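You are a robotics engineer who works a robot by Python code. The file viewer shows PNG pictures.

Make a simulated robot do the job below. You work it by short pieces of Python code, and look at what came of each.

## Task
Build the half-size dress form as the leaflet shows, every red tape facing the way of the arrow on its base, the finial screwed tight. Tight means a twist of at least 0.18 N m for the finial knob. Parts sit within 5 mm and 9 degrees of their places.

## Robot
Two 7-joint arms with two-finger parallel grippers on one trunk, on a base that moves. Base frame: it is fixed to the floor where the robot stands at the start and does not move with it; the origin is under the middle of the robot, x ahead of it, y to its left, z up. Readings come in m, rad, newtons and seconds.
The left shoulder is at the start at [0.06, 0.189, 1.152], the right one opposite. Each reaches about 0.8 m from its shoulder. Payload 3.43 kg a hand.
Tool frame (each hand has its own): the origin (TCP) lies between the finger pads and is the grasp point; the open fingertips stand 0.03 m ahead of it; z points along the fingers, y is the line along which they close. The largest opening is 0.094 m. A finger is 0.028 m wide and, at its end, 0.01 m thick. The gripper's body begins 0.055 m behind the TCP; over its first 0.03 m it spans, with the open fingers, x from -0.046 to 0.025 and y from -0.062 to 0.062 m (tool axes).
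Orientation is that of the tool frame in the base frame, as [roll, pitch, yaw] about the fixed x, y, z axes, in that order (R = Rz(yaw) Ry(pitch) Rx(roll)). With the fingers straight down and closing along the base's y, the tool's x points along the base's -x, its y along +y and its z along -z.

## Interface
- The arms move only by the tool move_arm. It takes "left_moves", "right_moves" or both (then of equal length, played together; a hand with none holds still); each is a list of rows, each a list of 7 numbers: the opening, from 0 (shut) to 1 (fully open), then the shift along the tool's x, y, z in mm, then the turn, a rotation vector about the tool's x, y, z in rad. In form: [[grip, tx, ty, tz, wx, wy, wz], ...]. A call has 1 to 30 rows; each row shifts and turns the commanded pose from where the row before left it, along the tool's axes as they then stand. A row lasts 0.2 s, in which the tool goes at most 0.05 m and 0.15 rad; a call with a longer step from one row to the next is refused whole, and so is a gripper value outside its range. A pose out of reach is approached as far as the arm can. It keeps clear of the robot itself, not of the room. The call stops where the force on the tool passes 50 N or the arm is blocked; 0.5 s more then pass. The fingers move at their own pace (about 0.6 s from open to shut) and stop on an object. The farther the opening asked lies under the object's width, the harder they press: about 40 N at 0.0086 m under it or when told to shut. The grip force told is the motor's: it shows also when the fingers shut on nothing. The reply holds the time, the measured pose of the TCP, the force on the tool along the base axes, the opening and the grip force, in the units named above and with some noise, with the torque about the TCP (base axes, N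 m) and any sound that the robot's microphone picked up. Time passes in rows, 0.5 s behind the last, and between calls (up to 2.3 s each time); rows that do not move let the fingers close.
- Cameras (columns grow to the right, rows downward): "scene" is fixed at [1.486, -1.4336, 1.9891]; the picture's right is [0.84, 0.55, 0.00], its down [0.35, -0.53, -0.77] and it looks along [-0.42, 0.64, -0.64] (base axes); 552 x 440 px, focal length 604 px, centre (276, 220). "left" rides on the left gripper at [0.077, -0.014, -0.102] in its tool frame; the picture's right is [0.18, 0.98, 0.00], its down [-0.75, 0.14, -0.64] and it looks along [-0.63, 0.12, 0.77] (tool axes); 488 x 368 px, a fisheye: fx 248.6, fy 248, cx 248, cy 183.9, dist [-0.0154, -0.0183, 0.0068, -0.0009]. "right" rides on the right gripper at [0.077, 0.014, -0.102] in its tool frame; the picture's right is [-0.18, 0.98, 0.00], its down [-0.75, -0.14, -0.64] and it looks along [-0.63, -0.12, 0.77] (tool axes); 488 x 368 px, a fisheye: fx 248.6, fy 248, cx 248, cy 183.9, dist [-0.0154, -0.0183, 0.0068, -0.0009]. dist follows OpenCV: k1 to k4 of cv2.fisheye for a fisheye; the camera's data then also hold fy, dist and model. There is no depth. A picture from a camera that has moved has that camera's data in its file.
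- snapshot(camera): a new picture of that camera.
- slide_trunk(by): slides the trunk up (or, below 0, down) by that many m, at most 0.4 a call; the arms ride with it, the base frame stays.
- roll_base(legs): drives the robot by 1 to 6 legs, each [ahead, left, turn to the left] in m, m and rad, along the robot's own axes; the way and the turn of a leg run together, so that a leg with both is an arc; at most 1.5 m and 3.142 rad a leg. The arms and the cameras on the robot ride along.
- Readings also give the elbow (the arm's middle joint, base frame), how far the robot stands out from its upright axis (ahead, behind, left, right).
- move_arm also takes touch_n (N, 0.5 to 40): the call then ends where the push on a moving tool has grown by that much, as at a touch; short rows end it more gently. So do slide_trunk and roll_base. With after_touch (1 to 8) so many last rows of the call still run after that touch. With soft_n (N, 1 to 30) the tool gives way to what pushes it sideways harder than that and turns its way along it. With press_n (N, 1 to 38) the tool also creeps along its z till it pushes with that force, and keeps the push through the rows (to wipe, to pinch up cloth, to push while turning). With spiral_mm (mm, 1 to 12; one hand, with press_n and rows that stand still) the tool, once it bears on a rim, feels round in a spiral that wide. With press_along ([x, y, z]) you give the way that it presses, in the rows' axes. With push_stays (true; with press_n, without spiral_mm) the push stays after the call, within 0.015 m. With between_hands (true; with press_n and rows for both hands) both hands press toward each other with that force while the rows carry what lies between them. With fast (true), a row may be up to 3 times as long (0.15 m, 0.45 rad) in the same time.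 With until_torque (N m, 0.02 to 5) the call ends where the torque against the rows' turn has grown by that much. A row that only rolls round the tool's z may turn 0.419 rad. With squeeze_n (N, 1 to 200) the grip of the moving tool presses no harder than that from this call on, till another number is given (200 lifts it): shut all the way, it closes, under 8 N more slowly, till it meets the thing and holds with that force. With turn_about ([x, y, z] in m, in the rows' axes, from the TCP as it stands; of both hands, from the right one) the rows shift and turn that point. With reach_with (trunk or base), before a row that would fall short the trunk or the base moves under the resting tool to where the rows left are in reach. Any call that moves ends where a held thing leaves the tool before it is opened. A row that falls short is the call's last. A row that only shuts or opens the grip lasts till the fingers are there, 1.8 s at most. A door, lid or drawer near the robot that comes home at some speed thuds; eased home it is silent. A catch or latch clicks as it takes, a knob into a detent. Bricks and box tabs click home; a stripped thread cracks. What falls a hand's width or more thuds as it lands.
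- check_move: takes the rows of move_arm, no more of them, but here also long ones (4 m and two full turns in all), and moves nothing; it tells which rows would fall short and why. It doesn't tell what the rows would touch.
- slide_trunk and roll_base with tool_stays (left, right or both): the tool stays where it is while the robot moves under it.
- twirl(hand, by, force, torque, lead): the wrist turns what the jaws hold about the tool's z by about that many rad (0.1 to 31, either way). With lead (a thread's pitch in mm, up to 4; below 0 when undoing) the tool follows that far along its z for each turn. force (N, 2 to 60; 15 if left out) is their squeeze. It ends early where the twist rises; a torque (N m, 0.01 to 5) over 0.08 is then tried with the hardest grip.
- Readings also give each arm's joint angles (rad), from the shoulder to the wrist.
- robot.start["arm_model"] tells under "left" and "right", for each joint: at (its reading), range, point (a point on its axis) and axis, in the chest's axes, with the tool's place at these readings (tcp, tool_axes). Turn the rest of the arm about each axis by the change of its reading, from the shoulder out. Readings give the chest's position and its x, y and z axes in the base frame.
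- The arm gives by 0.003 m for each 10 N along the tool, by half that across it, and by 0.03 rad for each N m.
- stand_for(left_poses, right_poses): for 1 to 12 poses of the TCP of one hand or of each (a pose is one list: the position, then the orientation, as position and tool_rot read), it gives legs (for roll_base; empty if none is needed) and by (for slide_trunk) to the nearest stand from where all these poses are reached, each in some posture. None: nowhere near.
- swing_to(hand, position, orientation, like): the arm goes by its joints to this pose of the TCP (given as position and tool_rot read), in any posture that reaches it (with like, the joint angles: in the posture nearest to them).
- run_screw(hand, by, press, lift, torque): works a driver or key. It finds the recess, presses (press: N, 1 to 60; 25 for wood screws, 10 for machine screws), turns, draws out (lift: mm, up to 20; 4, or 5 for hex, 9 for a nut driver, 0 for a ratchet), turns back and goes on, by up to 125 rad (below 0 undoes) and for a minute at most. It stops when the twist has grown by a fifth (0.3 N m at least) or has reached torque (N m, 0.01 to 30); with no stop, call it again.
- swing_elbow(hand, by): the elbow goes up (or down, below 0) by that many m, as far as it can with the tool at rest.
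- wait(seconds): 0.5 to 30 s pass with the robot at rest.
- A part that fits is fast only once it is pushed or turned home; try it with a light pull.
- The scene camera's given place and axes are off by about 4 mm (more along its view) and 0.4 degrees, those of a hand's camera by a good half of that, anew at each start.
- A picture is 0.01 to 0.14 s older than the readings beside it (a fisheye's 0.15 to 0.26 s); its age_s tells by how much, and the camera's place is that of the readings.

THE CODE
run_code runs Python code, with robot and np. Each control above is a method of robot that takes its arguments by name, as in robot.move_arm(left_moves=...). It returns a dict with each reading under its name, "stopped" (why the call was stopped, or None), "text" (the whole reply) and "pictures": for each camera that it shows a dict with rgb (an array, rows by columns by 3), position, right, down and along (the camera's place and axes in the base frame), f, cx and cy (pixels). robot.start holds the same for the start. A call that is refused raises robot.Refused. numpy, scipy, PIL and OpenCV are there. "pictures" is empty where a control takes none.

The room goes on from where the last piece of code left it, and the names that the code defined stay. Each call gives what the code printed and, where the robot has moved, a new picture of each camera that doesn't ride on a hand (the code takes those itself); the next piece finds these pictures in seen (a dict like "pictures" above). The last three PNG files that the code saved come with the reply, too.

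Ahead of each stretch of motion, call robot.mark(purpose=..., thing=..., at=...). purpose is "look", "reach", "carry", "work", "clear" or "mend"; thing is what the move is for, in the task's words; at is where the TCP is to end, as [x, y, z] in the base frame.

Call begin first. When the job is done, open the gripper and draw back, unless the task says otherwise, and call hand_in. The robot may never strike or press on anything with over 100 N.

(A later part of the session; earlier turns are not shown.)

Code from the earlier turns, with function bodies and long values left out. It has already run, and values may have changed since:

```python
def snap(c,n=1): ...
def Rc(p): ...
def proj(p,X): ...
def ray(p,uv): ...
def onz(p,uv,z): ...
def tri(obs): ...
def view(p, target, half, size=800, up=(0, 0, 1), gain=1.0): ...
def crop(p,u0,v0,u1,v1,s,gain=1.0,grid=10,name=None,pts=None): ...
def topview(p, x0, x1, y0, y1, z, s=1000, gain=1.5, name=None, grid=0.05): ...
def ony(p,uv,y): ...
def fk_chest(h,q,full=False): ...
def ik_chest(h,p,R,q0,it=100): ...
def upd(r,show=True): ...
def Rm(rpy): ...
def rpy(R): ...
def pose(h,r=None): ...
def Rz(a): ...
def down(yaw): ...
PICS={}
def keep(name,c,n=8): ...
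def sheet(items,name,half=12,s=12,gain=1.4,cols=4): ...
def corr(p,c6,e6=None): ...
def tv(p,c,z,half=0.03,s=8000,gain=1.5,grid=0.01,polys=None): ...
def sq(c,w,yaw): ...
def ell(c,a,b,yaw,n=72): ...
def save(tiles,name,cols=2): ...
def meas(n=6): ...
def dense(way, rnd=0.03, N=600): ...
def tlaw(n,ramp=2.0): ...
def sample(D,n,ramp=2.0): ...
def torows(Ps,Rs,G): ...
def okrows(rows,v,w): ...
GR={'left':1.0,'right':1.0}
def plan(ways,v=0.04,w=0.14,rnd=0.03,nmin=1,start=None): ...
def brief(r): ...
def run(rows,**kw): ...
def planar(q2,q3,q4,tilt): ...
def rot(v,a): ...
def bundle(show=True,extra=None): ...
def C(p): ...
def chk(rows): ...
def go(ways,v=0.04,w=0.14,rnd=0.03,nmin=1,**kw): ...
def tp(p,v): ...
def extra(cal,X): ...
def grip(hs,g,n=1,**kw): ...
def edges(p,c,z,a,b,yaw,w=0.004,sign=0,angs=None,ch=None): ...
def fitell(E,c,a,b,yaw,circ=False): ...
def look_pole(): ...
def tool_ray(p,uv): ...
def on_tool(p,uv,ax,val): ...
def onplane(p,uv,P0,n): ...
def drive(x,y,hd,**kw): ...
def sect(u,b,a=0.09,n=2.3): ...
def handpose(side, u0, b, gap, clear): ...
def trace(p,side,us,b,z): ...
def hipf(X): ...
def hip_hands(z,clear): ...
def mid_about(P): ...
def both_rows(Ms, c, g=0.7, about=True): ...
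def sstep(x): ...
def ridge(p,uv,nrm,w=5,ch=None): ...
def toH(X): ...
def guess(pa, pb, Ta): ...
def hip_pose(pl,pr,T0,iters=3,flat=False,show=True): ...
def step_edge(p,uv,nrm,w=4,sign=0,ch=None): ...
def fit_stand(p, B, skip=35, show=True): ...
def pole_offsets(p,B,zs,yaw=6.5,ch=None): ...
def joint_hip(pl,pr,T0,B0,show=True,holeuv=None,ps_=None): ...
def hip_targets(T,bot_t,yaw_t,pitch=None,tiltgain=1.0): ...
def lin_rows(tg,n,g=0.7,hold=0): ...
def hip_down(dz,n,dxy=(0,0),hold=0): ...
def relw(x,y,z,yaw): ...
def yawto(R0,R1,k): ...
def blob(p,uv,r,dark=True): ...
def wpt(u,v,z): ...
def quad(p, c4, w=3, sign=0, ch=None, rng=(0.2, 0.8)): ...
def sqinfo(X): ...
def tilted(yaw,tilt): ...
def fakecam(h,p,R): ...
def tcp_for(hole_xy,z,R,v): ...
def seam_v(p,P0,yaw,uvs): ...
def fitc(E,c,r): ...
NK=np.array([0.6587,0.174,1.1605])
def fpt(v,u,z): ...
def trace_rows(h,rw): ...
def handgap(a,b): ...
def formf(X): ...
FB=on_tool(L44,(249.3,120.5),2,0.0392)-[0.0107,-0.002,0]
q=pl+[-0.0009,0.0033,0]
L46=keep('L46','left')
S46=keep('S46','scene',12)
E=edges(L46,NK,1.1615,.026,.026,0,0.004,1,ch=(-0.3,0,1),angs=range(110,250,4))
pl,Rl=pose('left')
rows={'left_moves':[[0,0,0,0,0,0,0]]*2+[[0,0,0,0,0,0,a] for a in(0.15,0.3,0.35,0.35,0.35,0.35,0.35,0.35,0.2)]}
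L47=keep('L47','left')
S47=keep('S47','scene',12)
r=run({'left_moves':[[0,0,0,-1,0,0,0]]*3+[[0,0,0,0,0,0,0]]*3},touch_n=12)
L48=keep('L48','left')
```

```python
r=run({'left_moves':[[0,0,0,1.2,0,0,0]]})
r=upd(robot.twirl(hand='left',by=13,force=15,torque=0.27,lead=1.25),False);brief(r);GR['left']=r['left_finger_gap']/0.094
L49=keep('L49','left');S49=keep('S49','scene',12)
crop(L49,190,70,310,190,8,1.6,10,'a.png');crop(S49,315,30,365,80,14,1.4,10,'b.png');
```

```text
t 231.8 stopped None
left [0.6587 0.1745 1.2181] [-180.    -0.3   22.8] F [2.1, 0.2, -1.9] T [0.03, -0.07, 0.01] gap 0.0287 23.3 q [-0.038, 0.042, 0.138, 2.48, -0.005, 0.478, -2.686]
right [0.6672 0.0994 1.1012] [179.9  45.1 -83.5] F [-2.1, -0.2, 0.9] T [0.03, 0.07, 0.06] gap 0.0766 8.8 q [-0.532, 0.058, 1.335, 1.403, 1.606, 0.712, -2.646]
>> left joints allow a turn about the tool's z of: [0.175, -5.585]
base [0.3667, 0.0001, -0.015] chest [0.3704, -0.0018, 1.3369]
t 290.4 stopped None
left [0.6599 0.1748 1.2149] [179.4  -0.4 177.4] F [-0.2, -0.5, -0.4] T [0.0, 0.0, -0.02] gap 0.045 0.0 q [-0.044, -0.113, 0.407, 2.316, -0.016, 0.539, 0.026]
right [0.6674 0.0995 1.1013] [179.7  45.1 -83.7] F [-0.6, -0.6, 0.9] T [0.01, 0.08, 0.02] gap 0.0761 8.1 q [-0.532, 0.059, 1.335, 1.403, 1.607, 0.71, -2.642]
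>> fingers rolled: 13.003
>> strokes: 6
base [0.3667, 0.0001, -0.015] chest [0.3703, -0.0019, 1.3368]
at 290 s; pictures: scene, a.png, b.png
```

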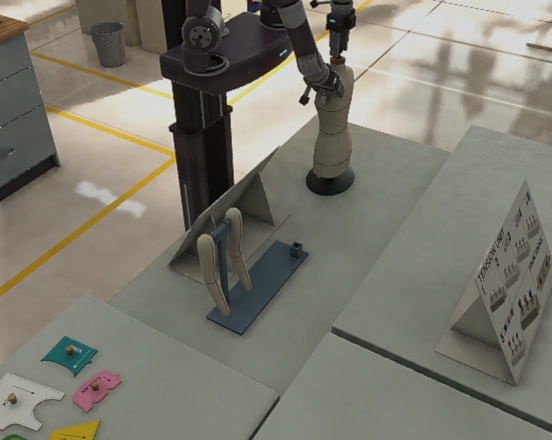

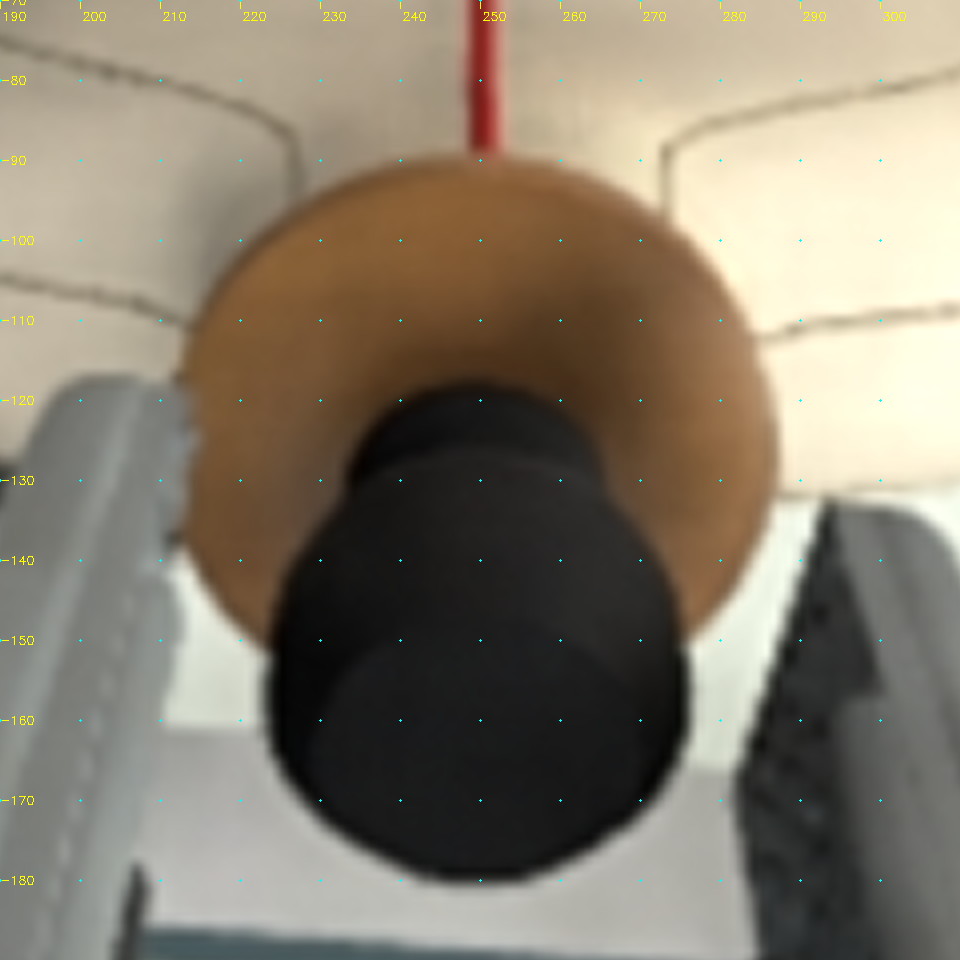

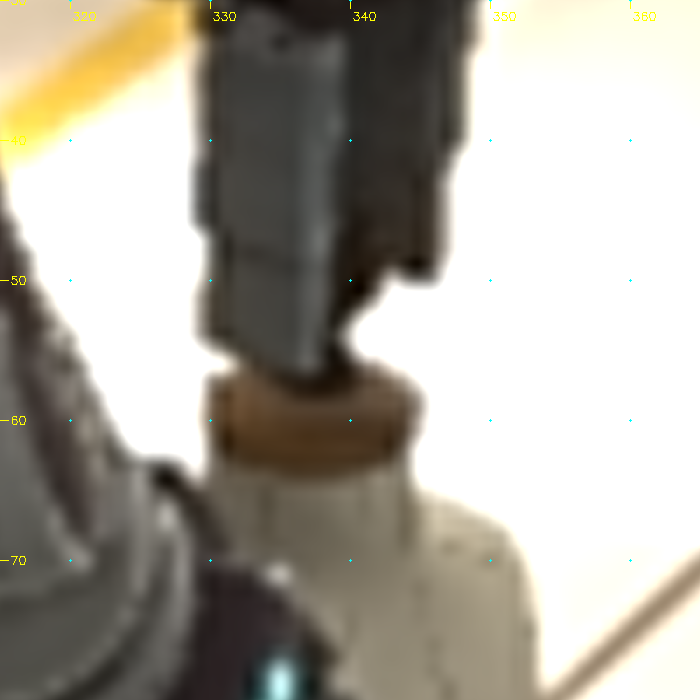

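```python
robot.mark(purpose='work',thing='finial',at=[0.6599,0.1748,1.209])
r=robot.twirl(hand='left',by=31,force=15,torque=0.27,lead=1.25)
print(r['text'])
upd(r,False)
```

```text
time: 345.1
left_position: [0.6597, 0.1745, 1.2153]
left_tool_rot: [3.131, 0.007, -1.685]
left_ft_force: [-0.8, 0.0, -0.4]
left_mean force: [-0.37, 0.16, -0.25]
left_ft_torque: [-0.01, 0.01, 0.01]
left_finger_gap: 0.0454
left_finger_force: 0.0
left_joint angles: [-0.04, -0.145, 0.461, 2.285, -0.014, 0.552, 1.524]
left_elbow: [0.4933, 0.1818, 1.6343]
right_position: [0.6672, 0.0991, 1.1014]
right_tool_rot: [3.135, 0.79, -1.462]
right_ft_force: [-0.3, -0.6, 2.0]
right_mean force: [0.0, -0.34, 2.87]
right_ft_torque: [0.0, 0.09, 0.02]
right_finger_gap: 0.0757
right_finger_force: 10.3
right_joint angles: [-0.531, 0.059, 1.333, 1.403, 1.604, 0.714, -2.641]
right_elbow: [0.5765, -0.1085, 1.4905]
trunk travel left (down, up): [-0.91, 0.08]
robot x, y, heading: [0.3667, 0.0001, -0.015]
stands out: [0.368, 0.265, 0.257, 0.278]
chest position: [0.3701, -0.002, 1.3368]
chest axes: [[0.9999, -0.0148, -0.0006], [0.0148, 0.9999, -0.0003], [0.0006, 0.0003, 1.0]]
fingers rolled: 9.39
strokes: 7
stopped: the twist at the wrist rose to the torque asked for
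at 345 s; pictures: scene
```

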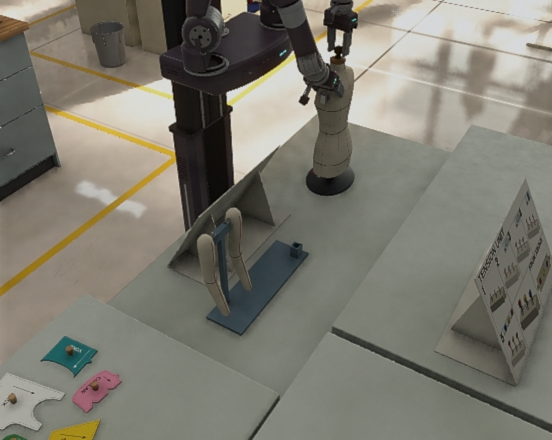

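```python
import inspect
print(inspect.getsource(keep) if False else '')
keep('L60','left',3); keep('R60','right',3); keep('S60','scene',4)
from PIL import Image
for n in ['L60','R60']:
    im=Image.fromarray(np.clip(PICS[n]['rgb'],0,255).astype(np.uint8)).resize((976,736),Image.LANCZOS); im.save(n+'.png')
print(list(PICS.keys()))
print(proj(C('S60') if False else C(PICS['S60']),np.array([0.6587,0.174,1.17])))
```

```text
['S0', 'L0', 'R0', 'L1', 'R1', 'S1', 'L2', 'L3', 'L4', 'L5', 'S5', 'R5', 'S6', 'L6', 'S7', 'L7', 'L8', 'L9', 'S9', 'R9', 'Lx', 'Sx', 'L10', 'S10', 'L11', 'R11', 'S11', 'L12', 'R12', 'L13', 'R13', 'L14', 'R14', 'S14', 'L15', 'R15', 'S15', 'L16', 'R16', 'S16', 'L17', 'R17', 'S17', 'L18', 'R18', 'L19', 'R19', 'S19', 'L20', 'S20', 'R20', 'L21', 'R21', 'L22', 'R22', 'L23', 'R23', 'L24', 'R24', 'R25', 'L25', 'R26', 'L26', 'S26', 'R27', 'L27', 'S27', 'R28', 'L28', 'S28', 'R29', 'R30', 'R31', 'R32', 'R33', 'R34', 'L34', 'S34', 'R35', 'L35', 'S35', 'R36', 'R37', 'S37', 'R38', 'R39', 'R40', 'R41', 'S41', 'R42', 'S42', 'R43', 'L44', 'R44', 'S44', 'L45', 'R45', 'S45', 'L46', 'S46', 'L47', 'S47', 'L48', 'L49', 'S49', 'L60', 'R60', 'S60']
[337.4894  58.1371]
at 345 s; pictures: L60.png, R60.png
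```

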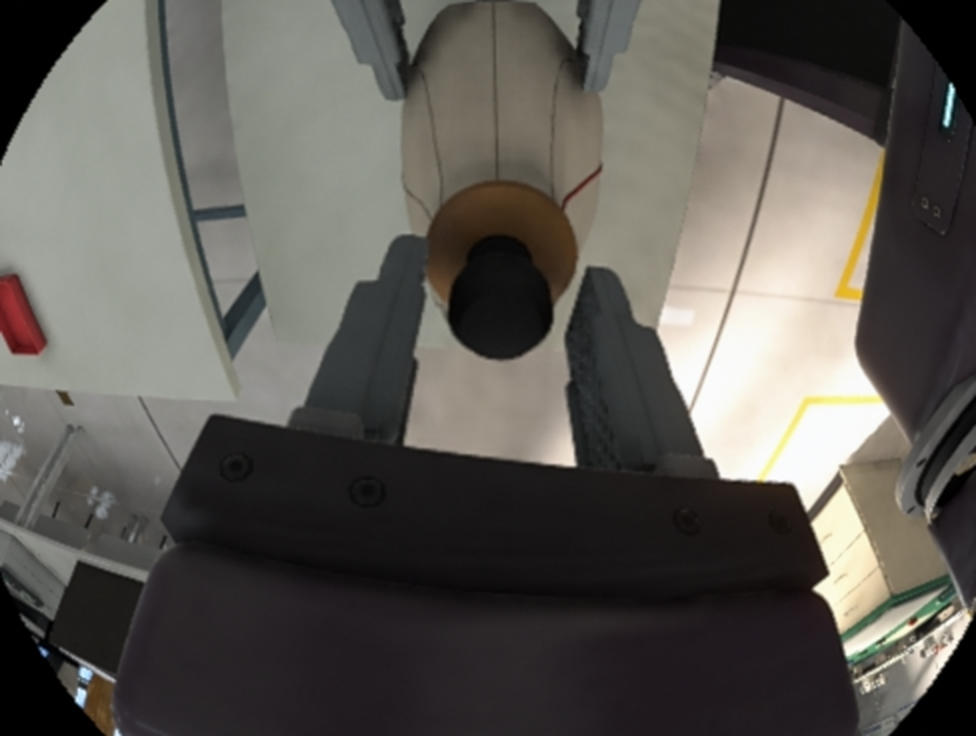

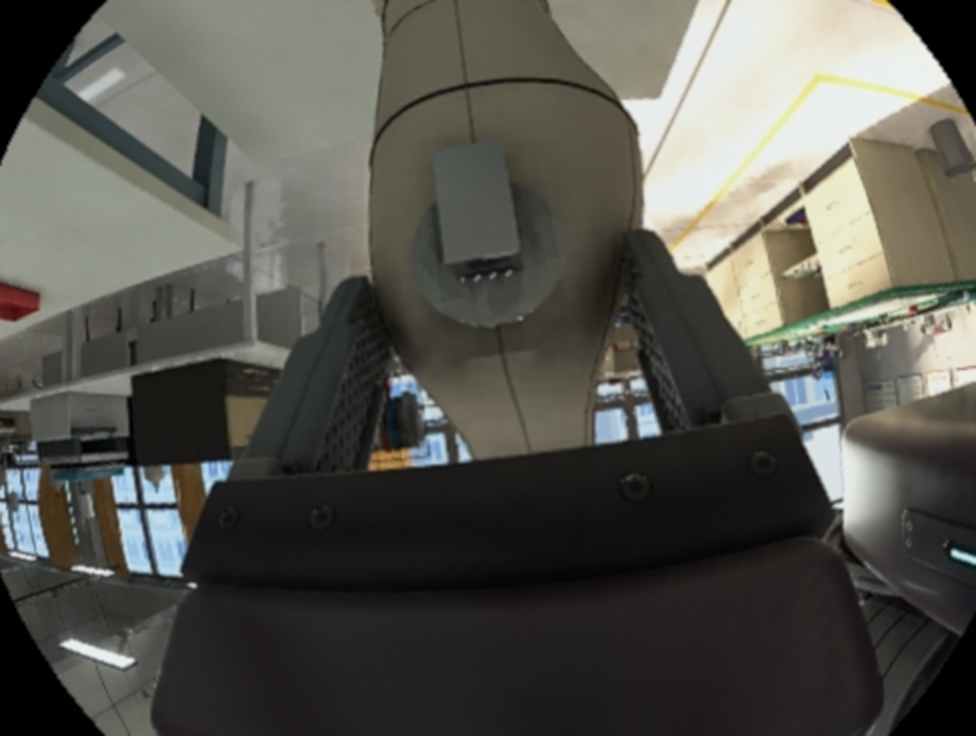

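```python
keep('S60','scene',12)
def cr(p,u0,v0,u1,v1,s,gain=1.0):
    a=np.clip(PICS[p]['rgb'][v0:v1,u0:u1].astype(float)*gain,0,255).astype(np.uint8)
    return Image.fromarray(a).resize(((u1-u0)*s,(v1-v0)*s),Image.BICUBIC)
ims=[cr(p,318,28,362,78,11,1.8) for p in ['S47','S49','S60']]
W=sum(i.width for i in ims); o=Image.new('RGB',(W,ims[0].height)); x=0
for i in ims: o.paste(i,(x,0)); x+=i.width
o.save('a.png')
ims=[cr(p,190,70,310,200,5,1.8) for p in ['L48','L49','L60']]
W=sum(i.width for i in ims); o=Image.new('RGB',(W,ims[0].height)); x=0
for i in ims: o.paste(i,(x,0)); x+=i.width
o.save('b.png')
for p in ['L48','L49','L60']: print(p,PICS[p]['position'],PICS[p]['along'])
```

```text
L48 [0.7245 0.2186 1.3204] [-0.5325 -0.3528 -0.7694]
L49 [0.583  0.1639 1.3205] [ 0.6284  0.0961 -0.7719]
L60 [0.6665 0.0965 1.3184] [-0.0508  0.6458 -0.7618]
at 345 s; pictures: a.png, b.png
```

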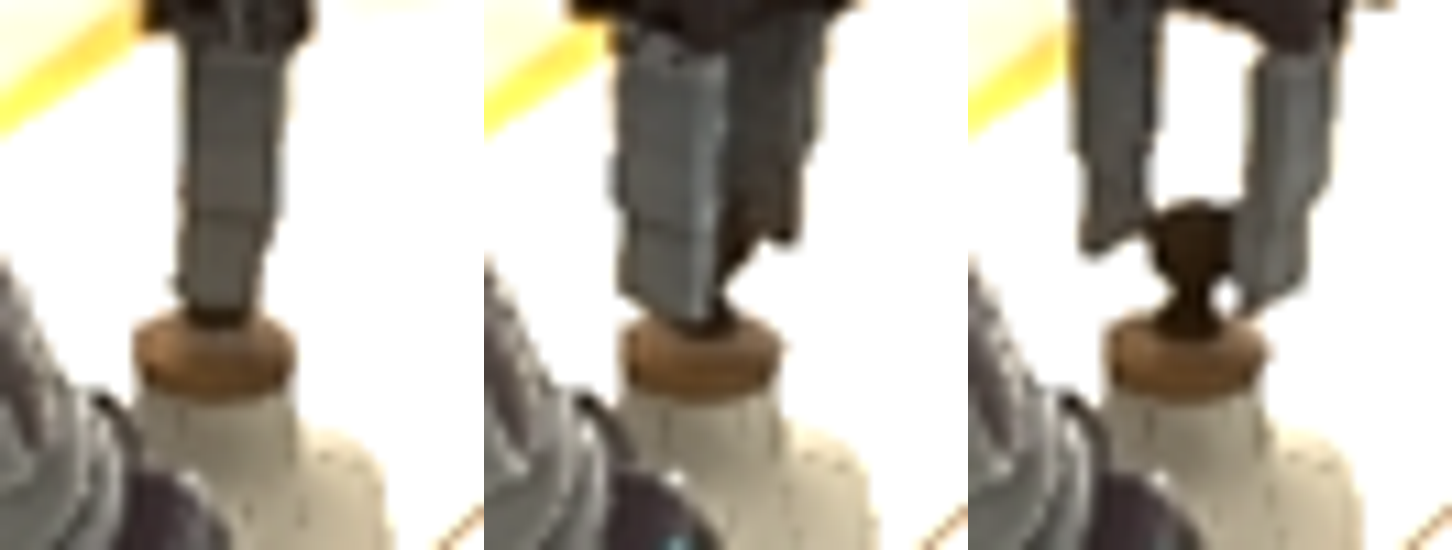

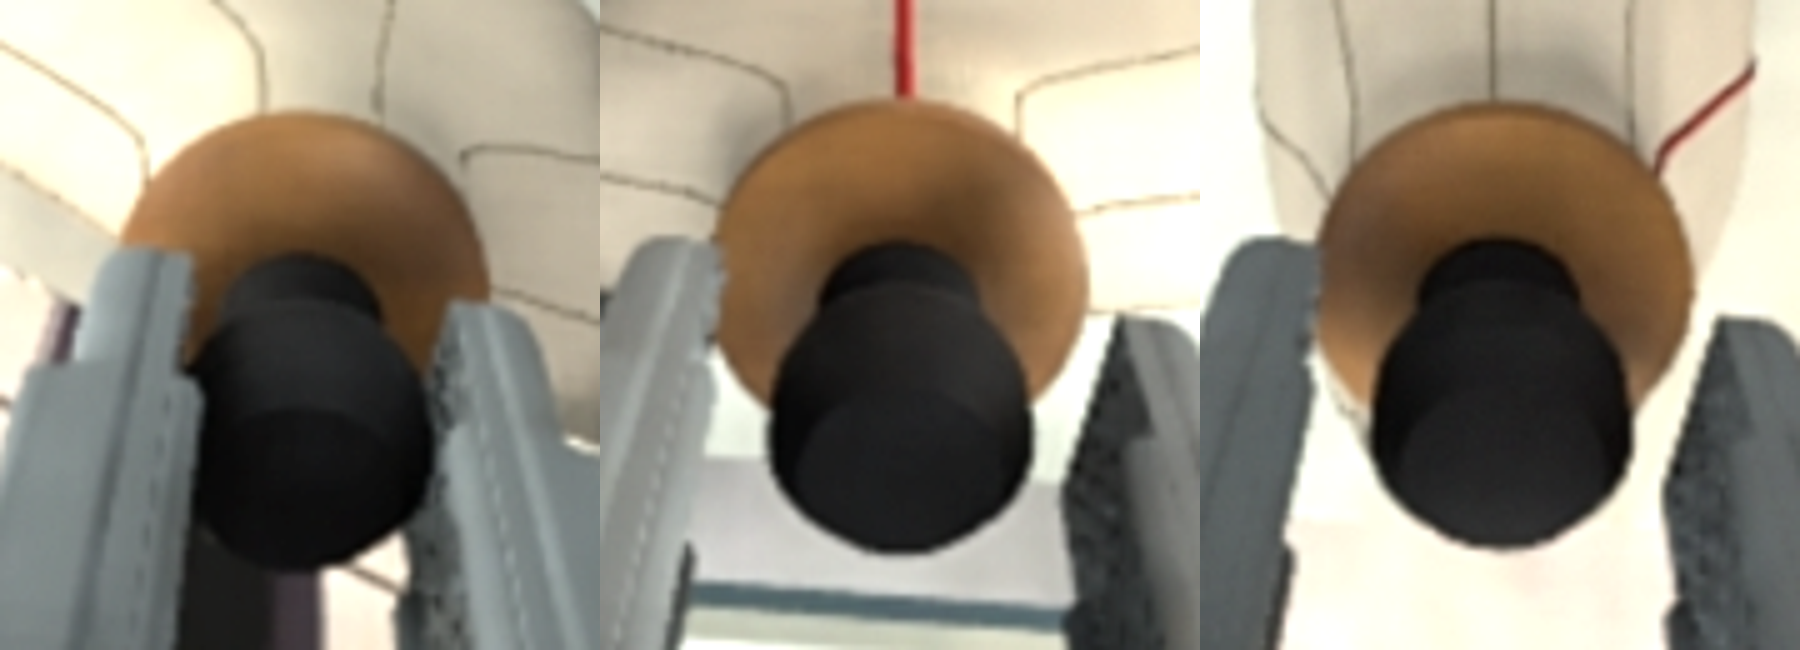

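```python
import cv2
from scipy.ndimage import map_coordinates
def outline(p,c,r0,r1,angs,f):
    a=PICS[p]['rgb'].astype(float); g=f(a); out=[]
    for t in angs:
        rs=np.arange(r0,r1,0.1); u=c[0]+rs*np.cos(np.radians(t)); v=c[1]+rs*np.sin(np.radians(t))
        s=map_coordinates(g,[v,u],order=3); d=np.gradient(s); i=np.argmax(d); out.append((u[i],v[i]))
    return np.array(out)
res={}
for p,cc,cf,ct in [('L48',(251,130),(250.5,133),(251,160)),('L49',(250.5,127),(250,131),(250,157)),('L60',(251,127),(250,131),(250.5,157))]:
    P=PICS[p]; cam=C(P)
    cap=outline(p,cc,28,44,np.arange(200,345,6),lambda a:a[...,2])
    foot=outline(p,cf,8,20,np.arange(205,340,10),lambda a:a[...,0])
    top=outline(p,ct,16,32,np.arange(40,140,8),lambda a:a[...,1])
    res[p]=(cap,foot,top)
    Xc=np.array([onz(cam,q,1.1605) for q in cap])
    A=np.c_[2*Xc[:,:2],np.ones(len(Xc))]; s=np.linalg.lstsq(A,(Xc[:,:2]**2).sum(1),rcond=None)[0]
    print(p,'cap',s[:2].round(4),np.sqrt(s[2]+s[0]**2+s[1]**2).round(4))
    for z in [1.168,1.170,1.172,1.174,1.178]:
        Xf=np.array([onz(cam,q,z) for q in foot]); A=np.c_[2*Xf[:,:2],np.ones(len(Xf))]; t=np.linalg.lstsq(A,(Xf[:,:2]**2).sum(1),rcond=None)[0]
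        print('   foot',z,t[:2].round(4),np.sqrt(t[2]+t[0]**2+t[1]**2).round(4), 'r about cap axis',np.linalg.norm(Xf[:,:2]-s[:2],axis=1).round(4)[[0,3,7,10,13]])
    for z in [1.21,1.215,1.22]:
        Xf=np.array([onz(cam,q,z) for q in top]); print('   top',z,np.linalg.norm(Xf[:,:2]-s[:2],axis=1).round(4)[[0,3,6,9,12]])
ims=[]
from PIL import ImageDraw
for p in res:
    im=cr(p,190,70,310,200,5,1.8); d=ImageDraw.Draw(im)
    for E in res[p]:
        for u,v in E: x=(u+0.5-190)*5;y=(v+0.5-70)*5; d.ellipse([x-2,y-2,x+2,y+2],fill=(0,255,0))
    ims.append(im)
o=Image.new('RGB',(1800,650))
for i,im in enumerate(ims): o.paste(im,(600*i,0))
o.save('b.png')
```

```text
L48 cap [0.6587 0.1754] 0.0264
   foot 1.168 [0.6569 0.174 ] 0.011 r about cap axis [0.0099 0.0087 0.009  0.0092 0.0103]
   foot 1.17 [0.6578 0.1746] 0.0109 r about cap axis [0.0102 0.0095 0.0099 0.0099 0.0106]
   foot 1.172 [0.6587 0.1752] 0.0108 r about cap axis [0.0107 0.0103 0.0108 0.0107 0.0109]
   foot 1.174 [0.6596 0.1758] 0.0106 r about cap axis [0.0112 0.0111 0.0117 0.0114 0.0113]
   foot 1.178 [0.6614 0.177 ] 0.0103 r about cap axis [0.0123 0.0129 0.0136 0.013  0.0124]
   top 1.21 [0.0121 0.0116 0.0123 0.0121 0.0119]
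   top 1.215 [0.0103 0.0083 0.0082 0.0084 0.0096]
   top 1.22 [0.0099 0.006  0.0041 0.0052 0.0087]
L49 cap [0.6587 0.1752] 0.0266
   foot 1.168 [0.6609 0.1758] 0.0113 r about cap axis [0.0099 0.0092 0.0091 0.0097 0.0106]
   foot 1.17 [0.6599 0.1756] 0.0111 r about cap axis [0.0102 0.01   0.01   0.0104 0.0109]
   foot 1.172 [0.6589 0.1755] 0.011 r about cap axis [0.0106 0.0108 0.0108 0.0111 0.0112]
   foot 1.174 [0.6578 0.1753] 0.0108 r about cap axis [0.0111 0.0116 0.0117 0.0118 0.0116]
   foot 1.178 [0.6558 0.175 ] 0.0105 r about cap axis [0.0123 0.0133 0.0135 0.0134 0.0126]
   top 1.21 [0.012  0.0109 0.0109 0.011  0.0114]
   top 1.215 [0.0103 0.0077 0.0069 0.0076 0.0095]
   top 1.22 [0.0098 0.0055 0.0029 0.005  0.009 ]
L60 cap [0.66   0.1749] 0.0264
   foot 1.168 [0.6603 0.1767] 0.0115 r about cap axis [0.011  0.0103 0.0095 0.0098 0.0102]
   foot 1.17 [0.6604 0.1756] 0.0113 r about cap axis [0.0114 0.011  0.0104 0.0106 0.0105]
   foot 1.172 [0.6605 0.1746] 0.0112 r about cap axis [0.0118 0.0118 0.0114 0.0113 0.0109]
   foot 1.174 [0.6606 0.1735] 0.011 r about cap axis [0.0123 0.0127 0.0123 0.0121 0.0114]
   foot 1.178 [0.6608 0.1713] 0.0107 r about cap axis [0.0135 0.0143 0.0141 0.0138 0.0125]
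   top 1.21 [0.0105 0.0094 0.0092 0.0096 0.0109]
   top 1.215 [0.0091 0.0062 0.0051 0.0064 0.0094]
   top 1.22 [0.0093 0.0047 0.001  0.0047 0.0094]
at 345 s; pictures: b.png
```

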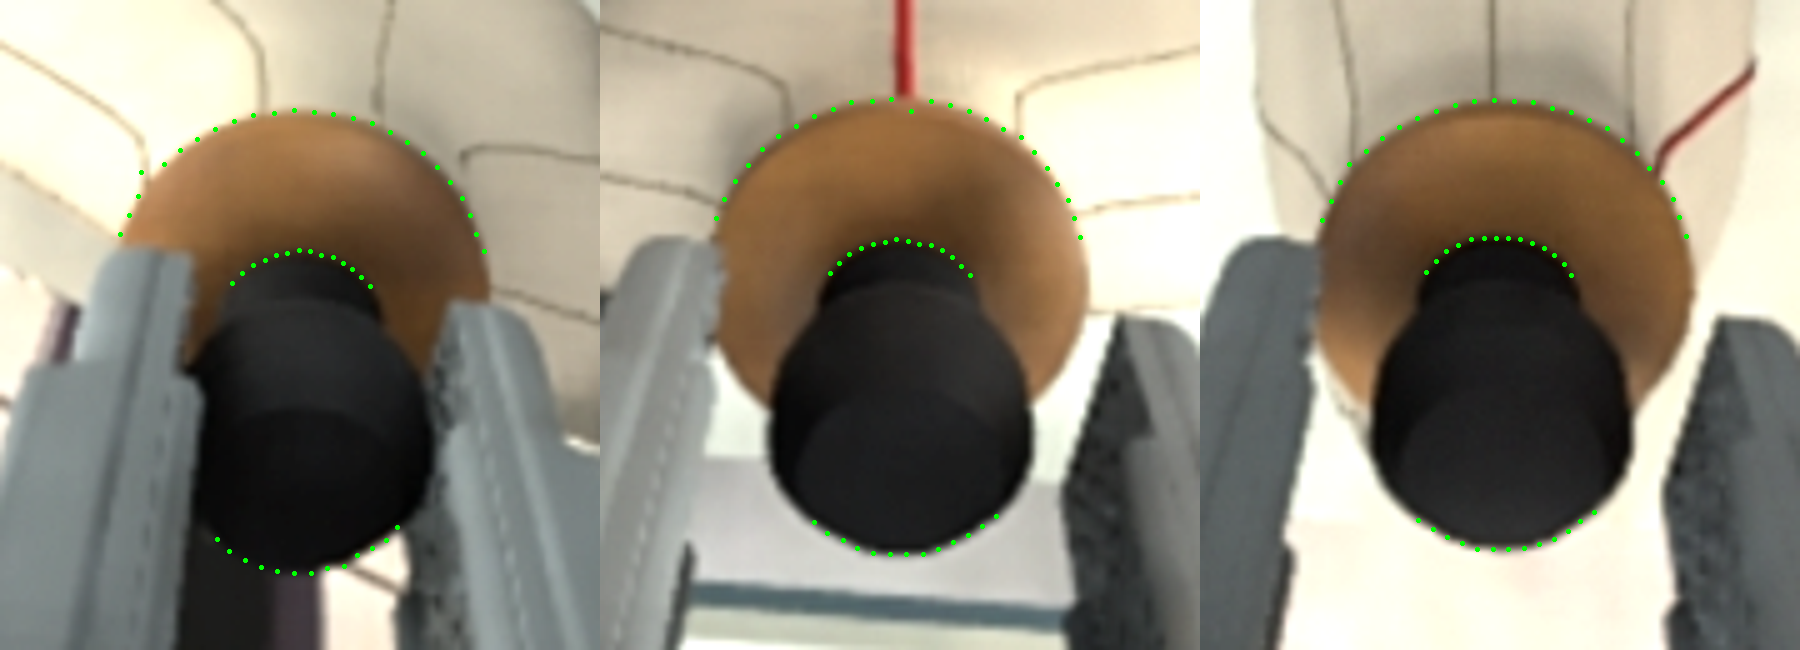

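```python
A0=np.array([0.715,-0.52,0.96])
for n,P in PICS.items():
    if n[0]=='S': continue
    try:
        uv=proj(C(P),A0)
    except Exception as e:
        continue
    d=A0-np.array(P['position']); 
    if d@np.array(P['along'])>0.2*np.linalg.norm(d) and 10<uv[0]<478 and 5<uv[1]<300:
        print(n,np.round(uv),round(np.linalg.norm(d),3),np.round(P['position'],3))
print(proj(C(PICS['S60']),A0))
cr('S60',185,195,270,335,8,1.8).save('a.png')
```

```text
R1 [278. 200.] 0.344 [ 0.477 -0.518  1.208]
R5 [271. 159.] 0.421 [ 0.476 -0.515  1.307]
R9 [271. 160.] 0.423 [ 0.474 -0.514  1.308]
Lx [50. 36.] 0.765 [0.577 0.228 1.045]
R15 [300. 248.] 0.409 [ 0.42  -0.672  1.198]
R20 [467. 208.] 0.593 [0.726 0.02  1.205]
R21 [ 92. 127.] 0.332 [ 0.929 -0.592  1.204]
R25 [272. 231.] 0.386 [ 0.707 -0.22   1.203]
L25 [148. 175.] 0.596 [0.743 0.044 1.15 ]
L26 [155. 212.] 1.011 [0.711 0.473 1.152]
L27 [154. 211.] 1.014 [0.711 0.476 1.151]
L28 [154. 211.] 1.014 [0.711 0.476 1.151]
L34 [154. 211.] 1.014 [0.711 0.476 1.151]
L35 [154. 211.] 1.014 [0.712 0.476 1.151]
L47 [454. 214.] 0.821 [0.725 0.218 1.32 ]
L48 [454. 214.] 0.822 [0.724 0.219 1.32 ]
[222.4343 234.8788]
at 345 s; pictures: a.png
```

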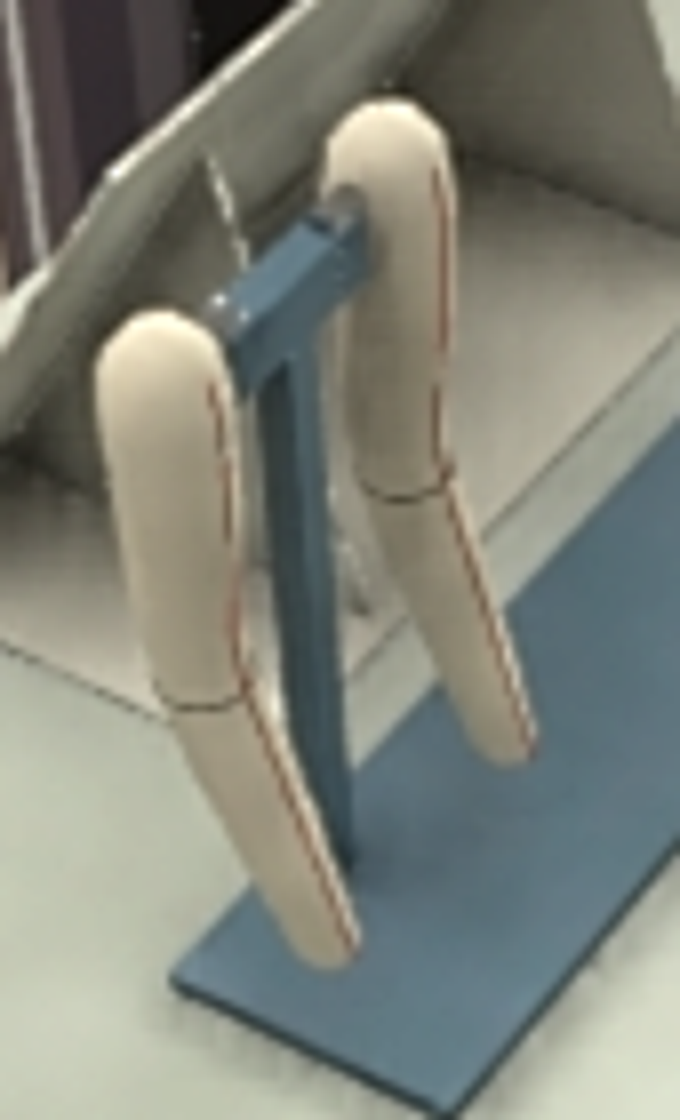

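```python
crop(PICS['R1'],205,120,355,260,8,1.4,10,'a.png')
crop(PICS['R21'],20,50,190,210,7,1.4,10,'b.png')
crop(PICS['R25'],200,130,350,280,7,1.4,10,'c.png')
```

```text
at 345 s; pictures: a.png, b.png, c.png
```

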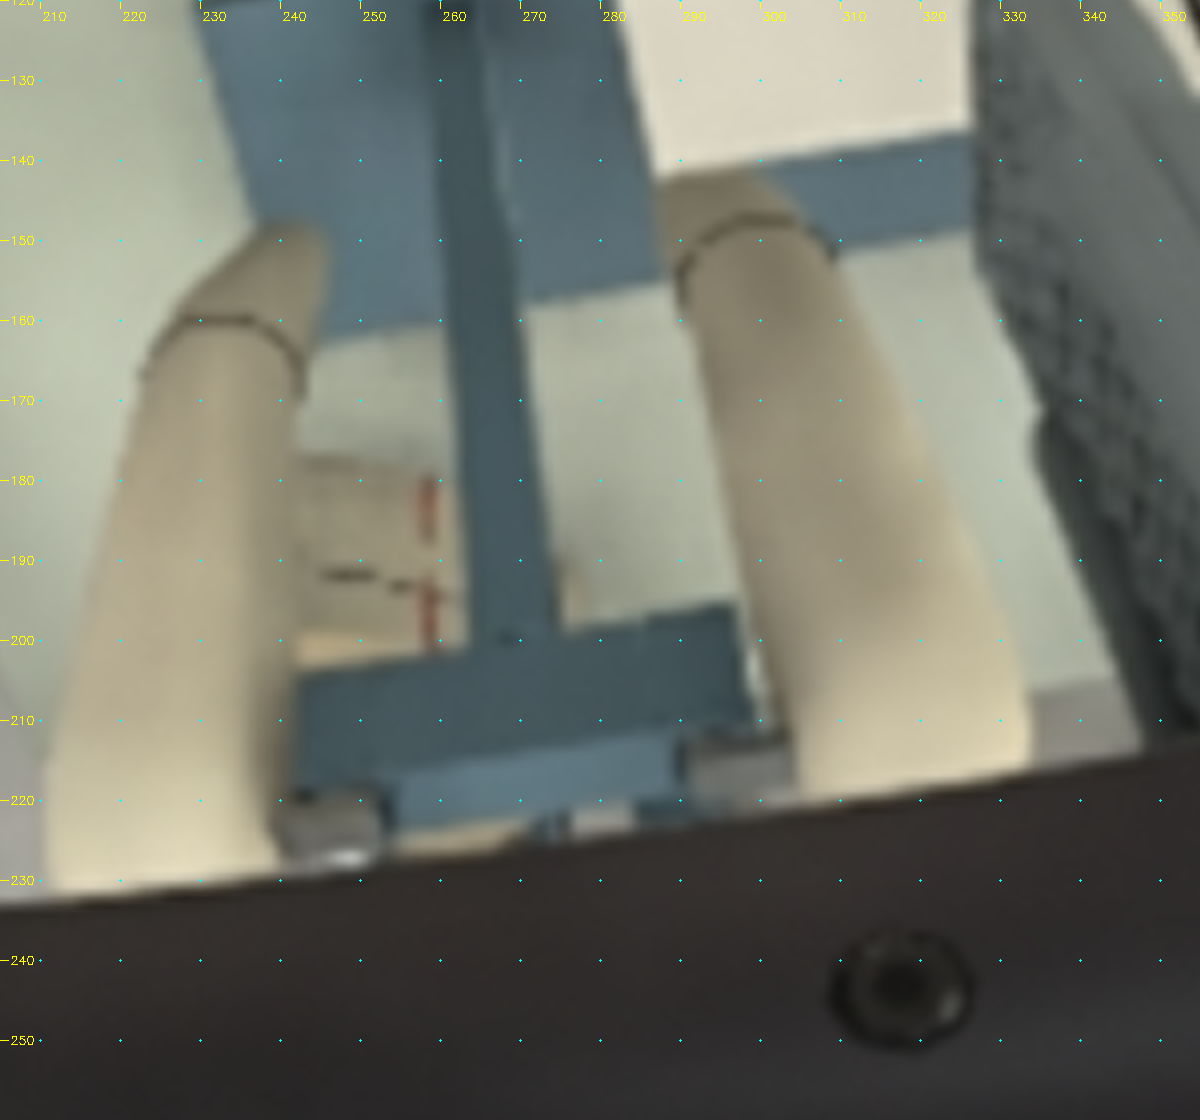

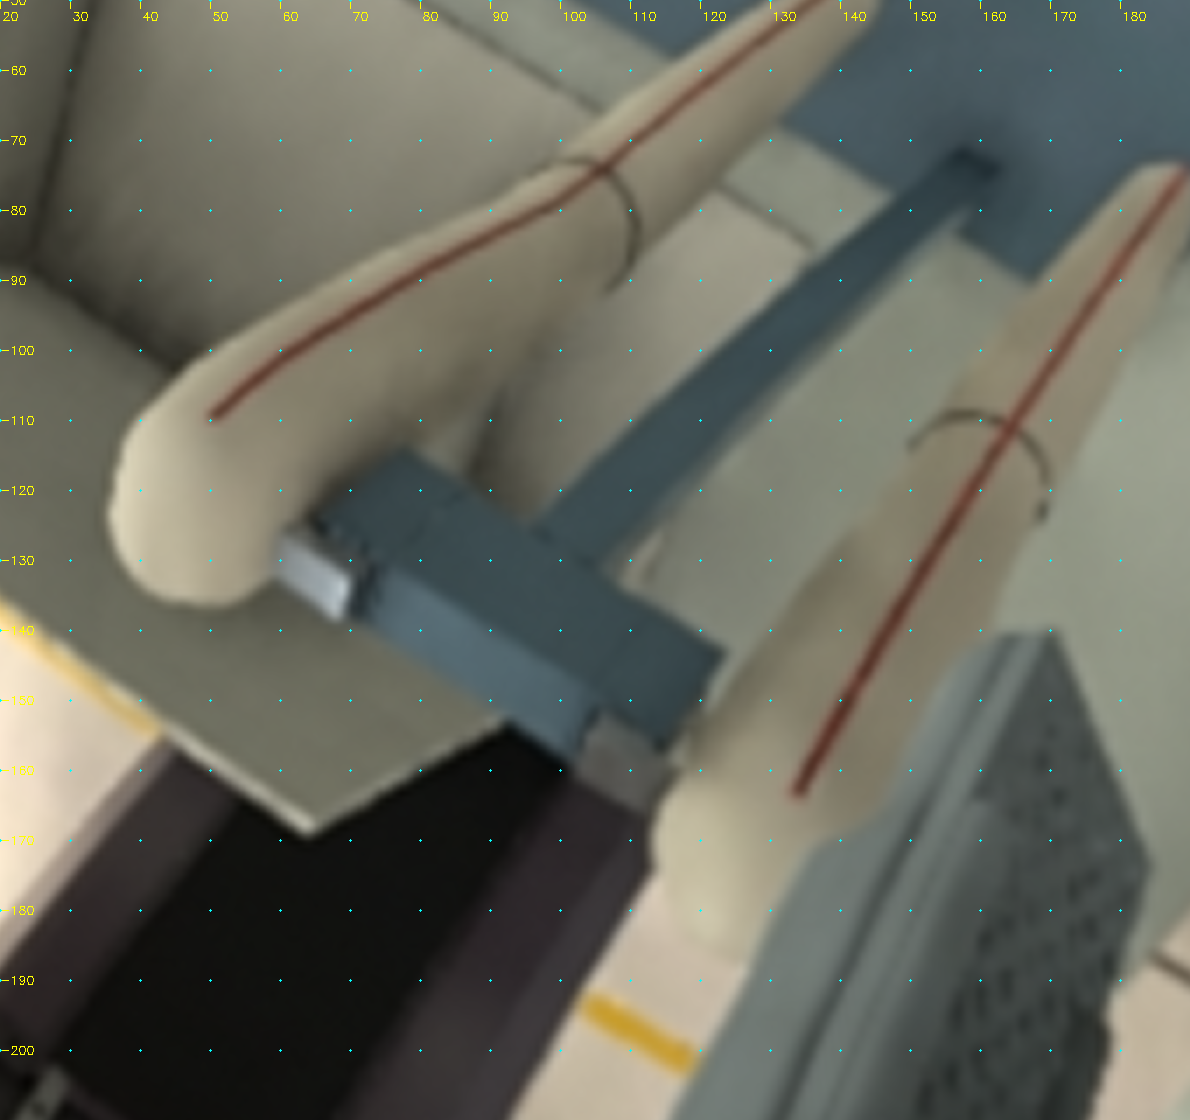

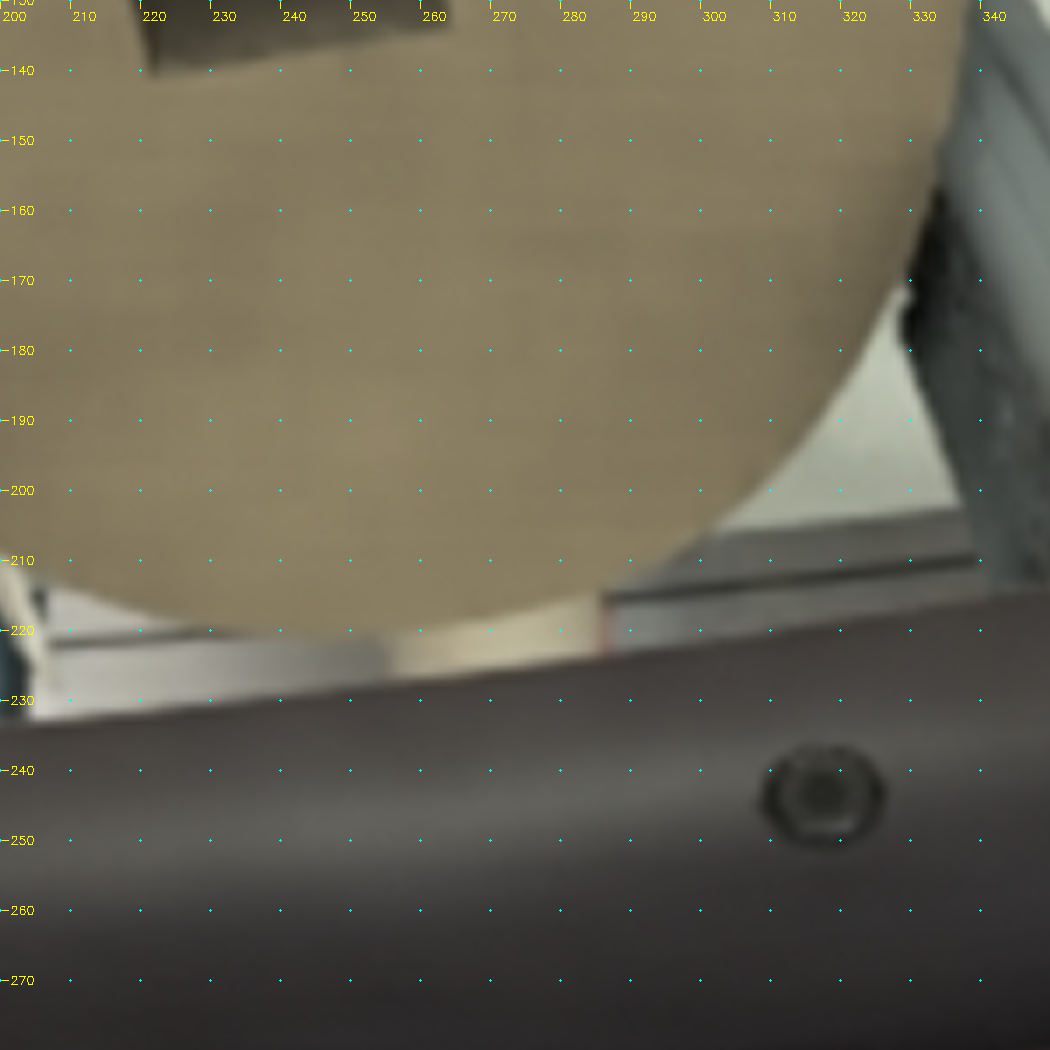

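```python
crop(PICS['R5'],205,90,335,210,9,1.4,10,'a.png')
crop(PICS['R44'],150,30,350,230,5,1.4,10,'b.png')
crop(PICS['R45'],150,30,350,230,5,1.4,10,'c.png')
```

```text
at 345 s; pictures: a.png, b.png, c.png
```

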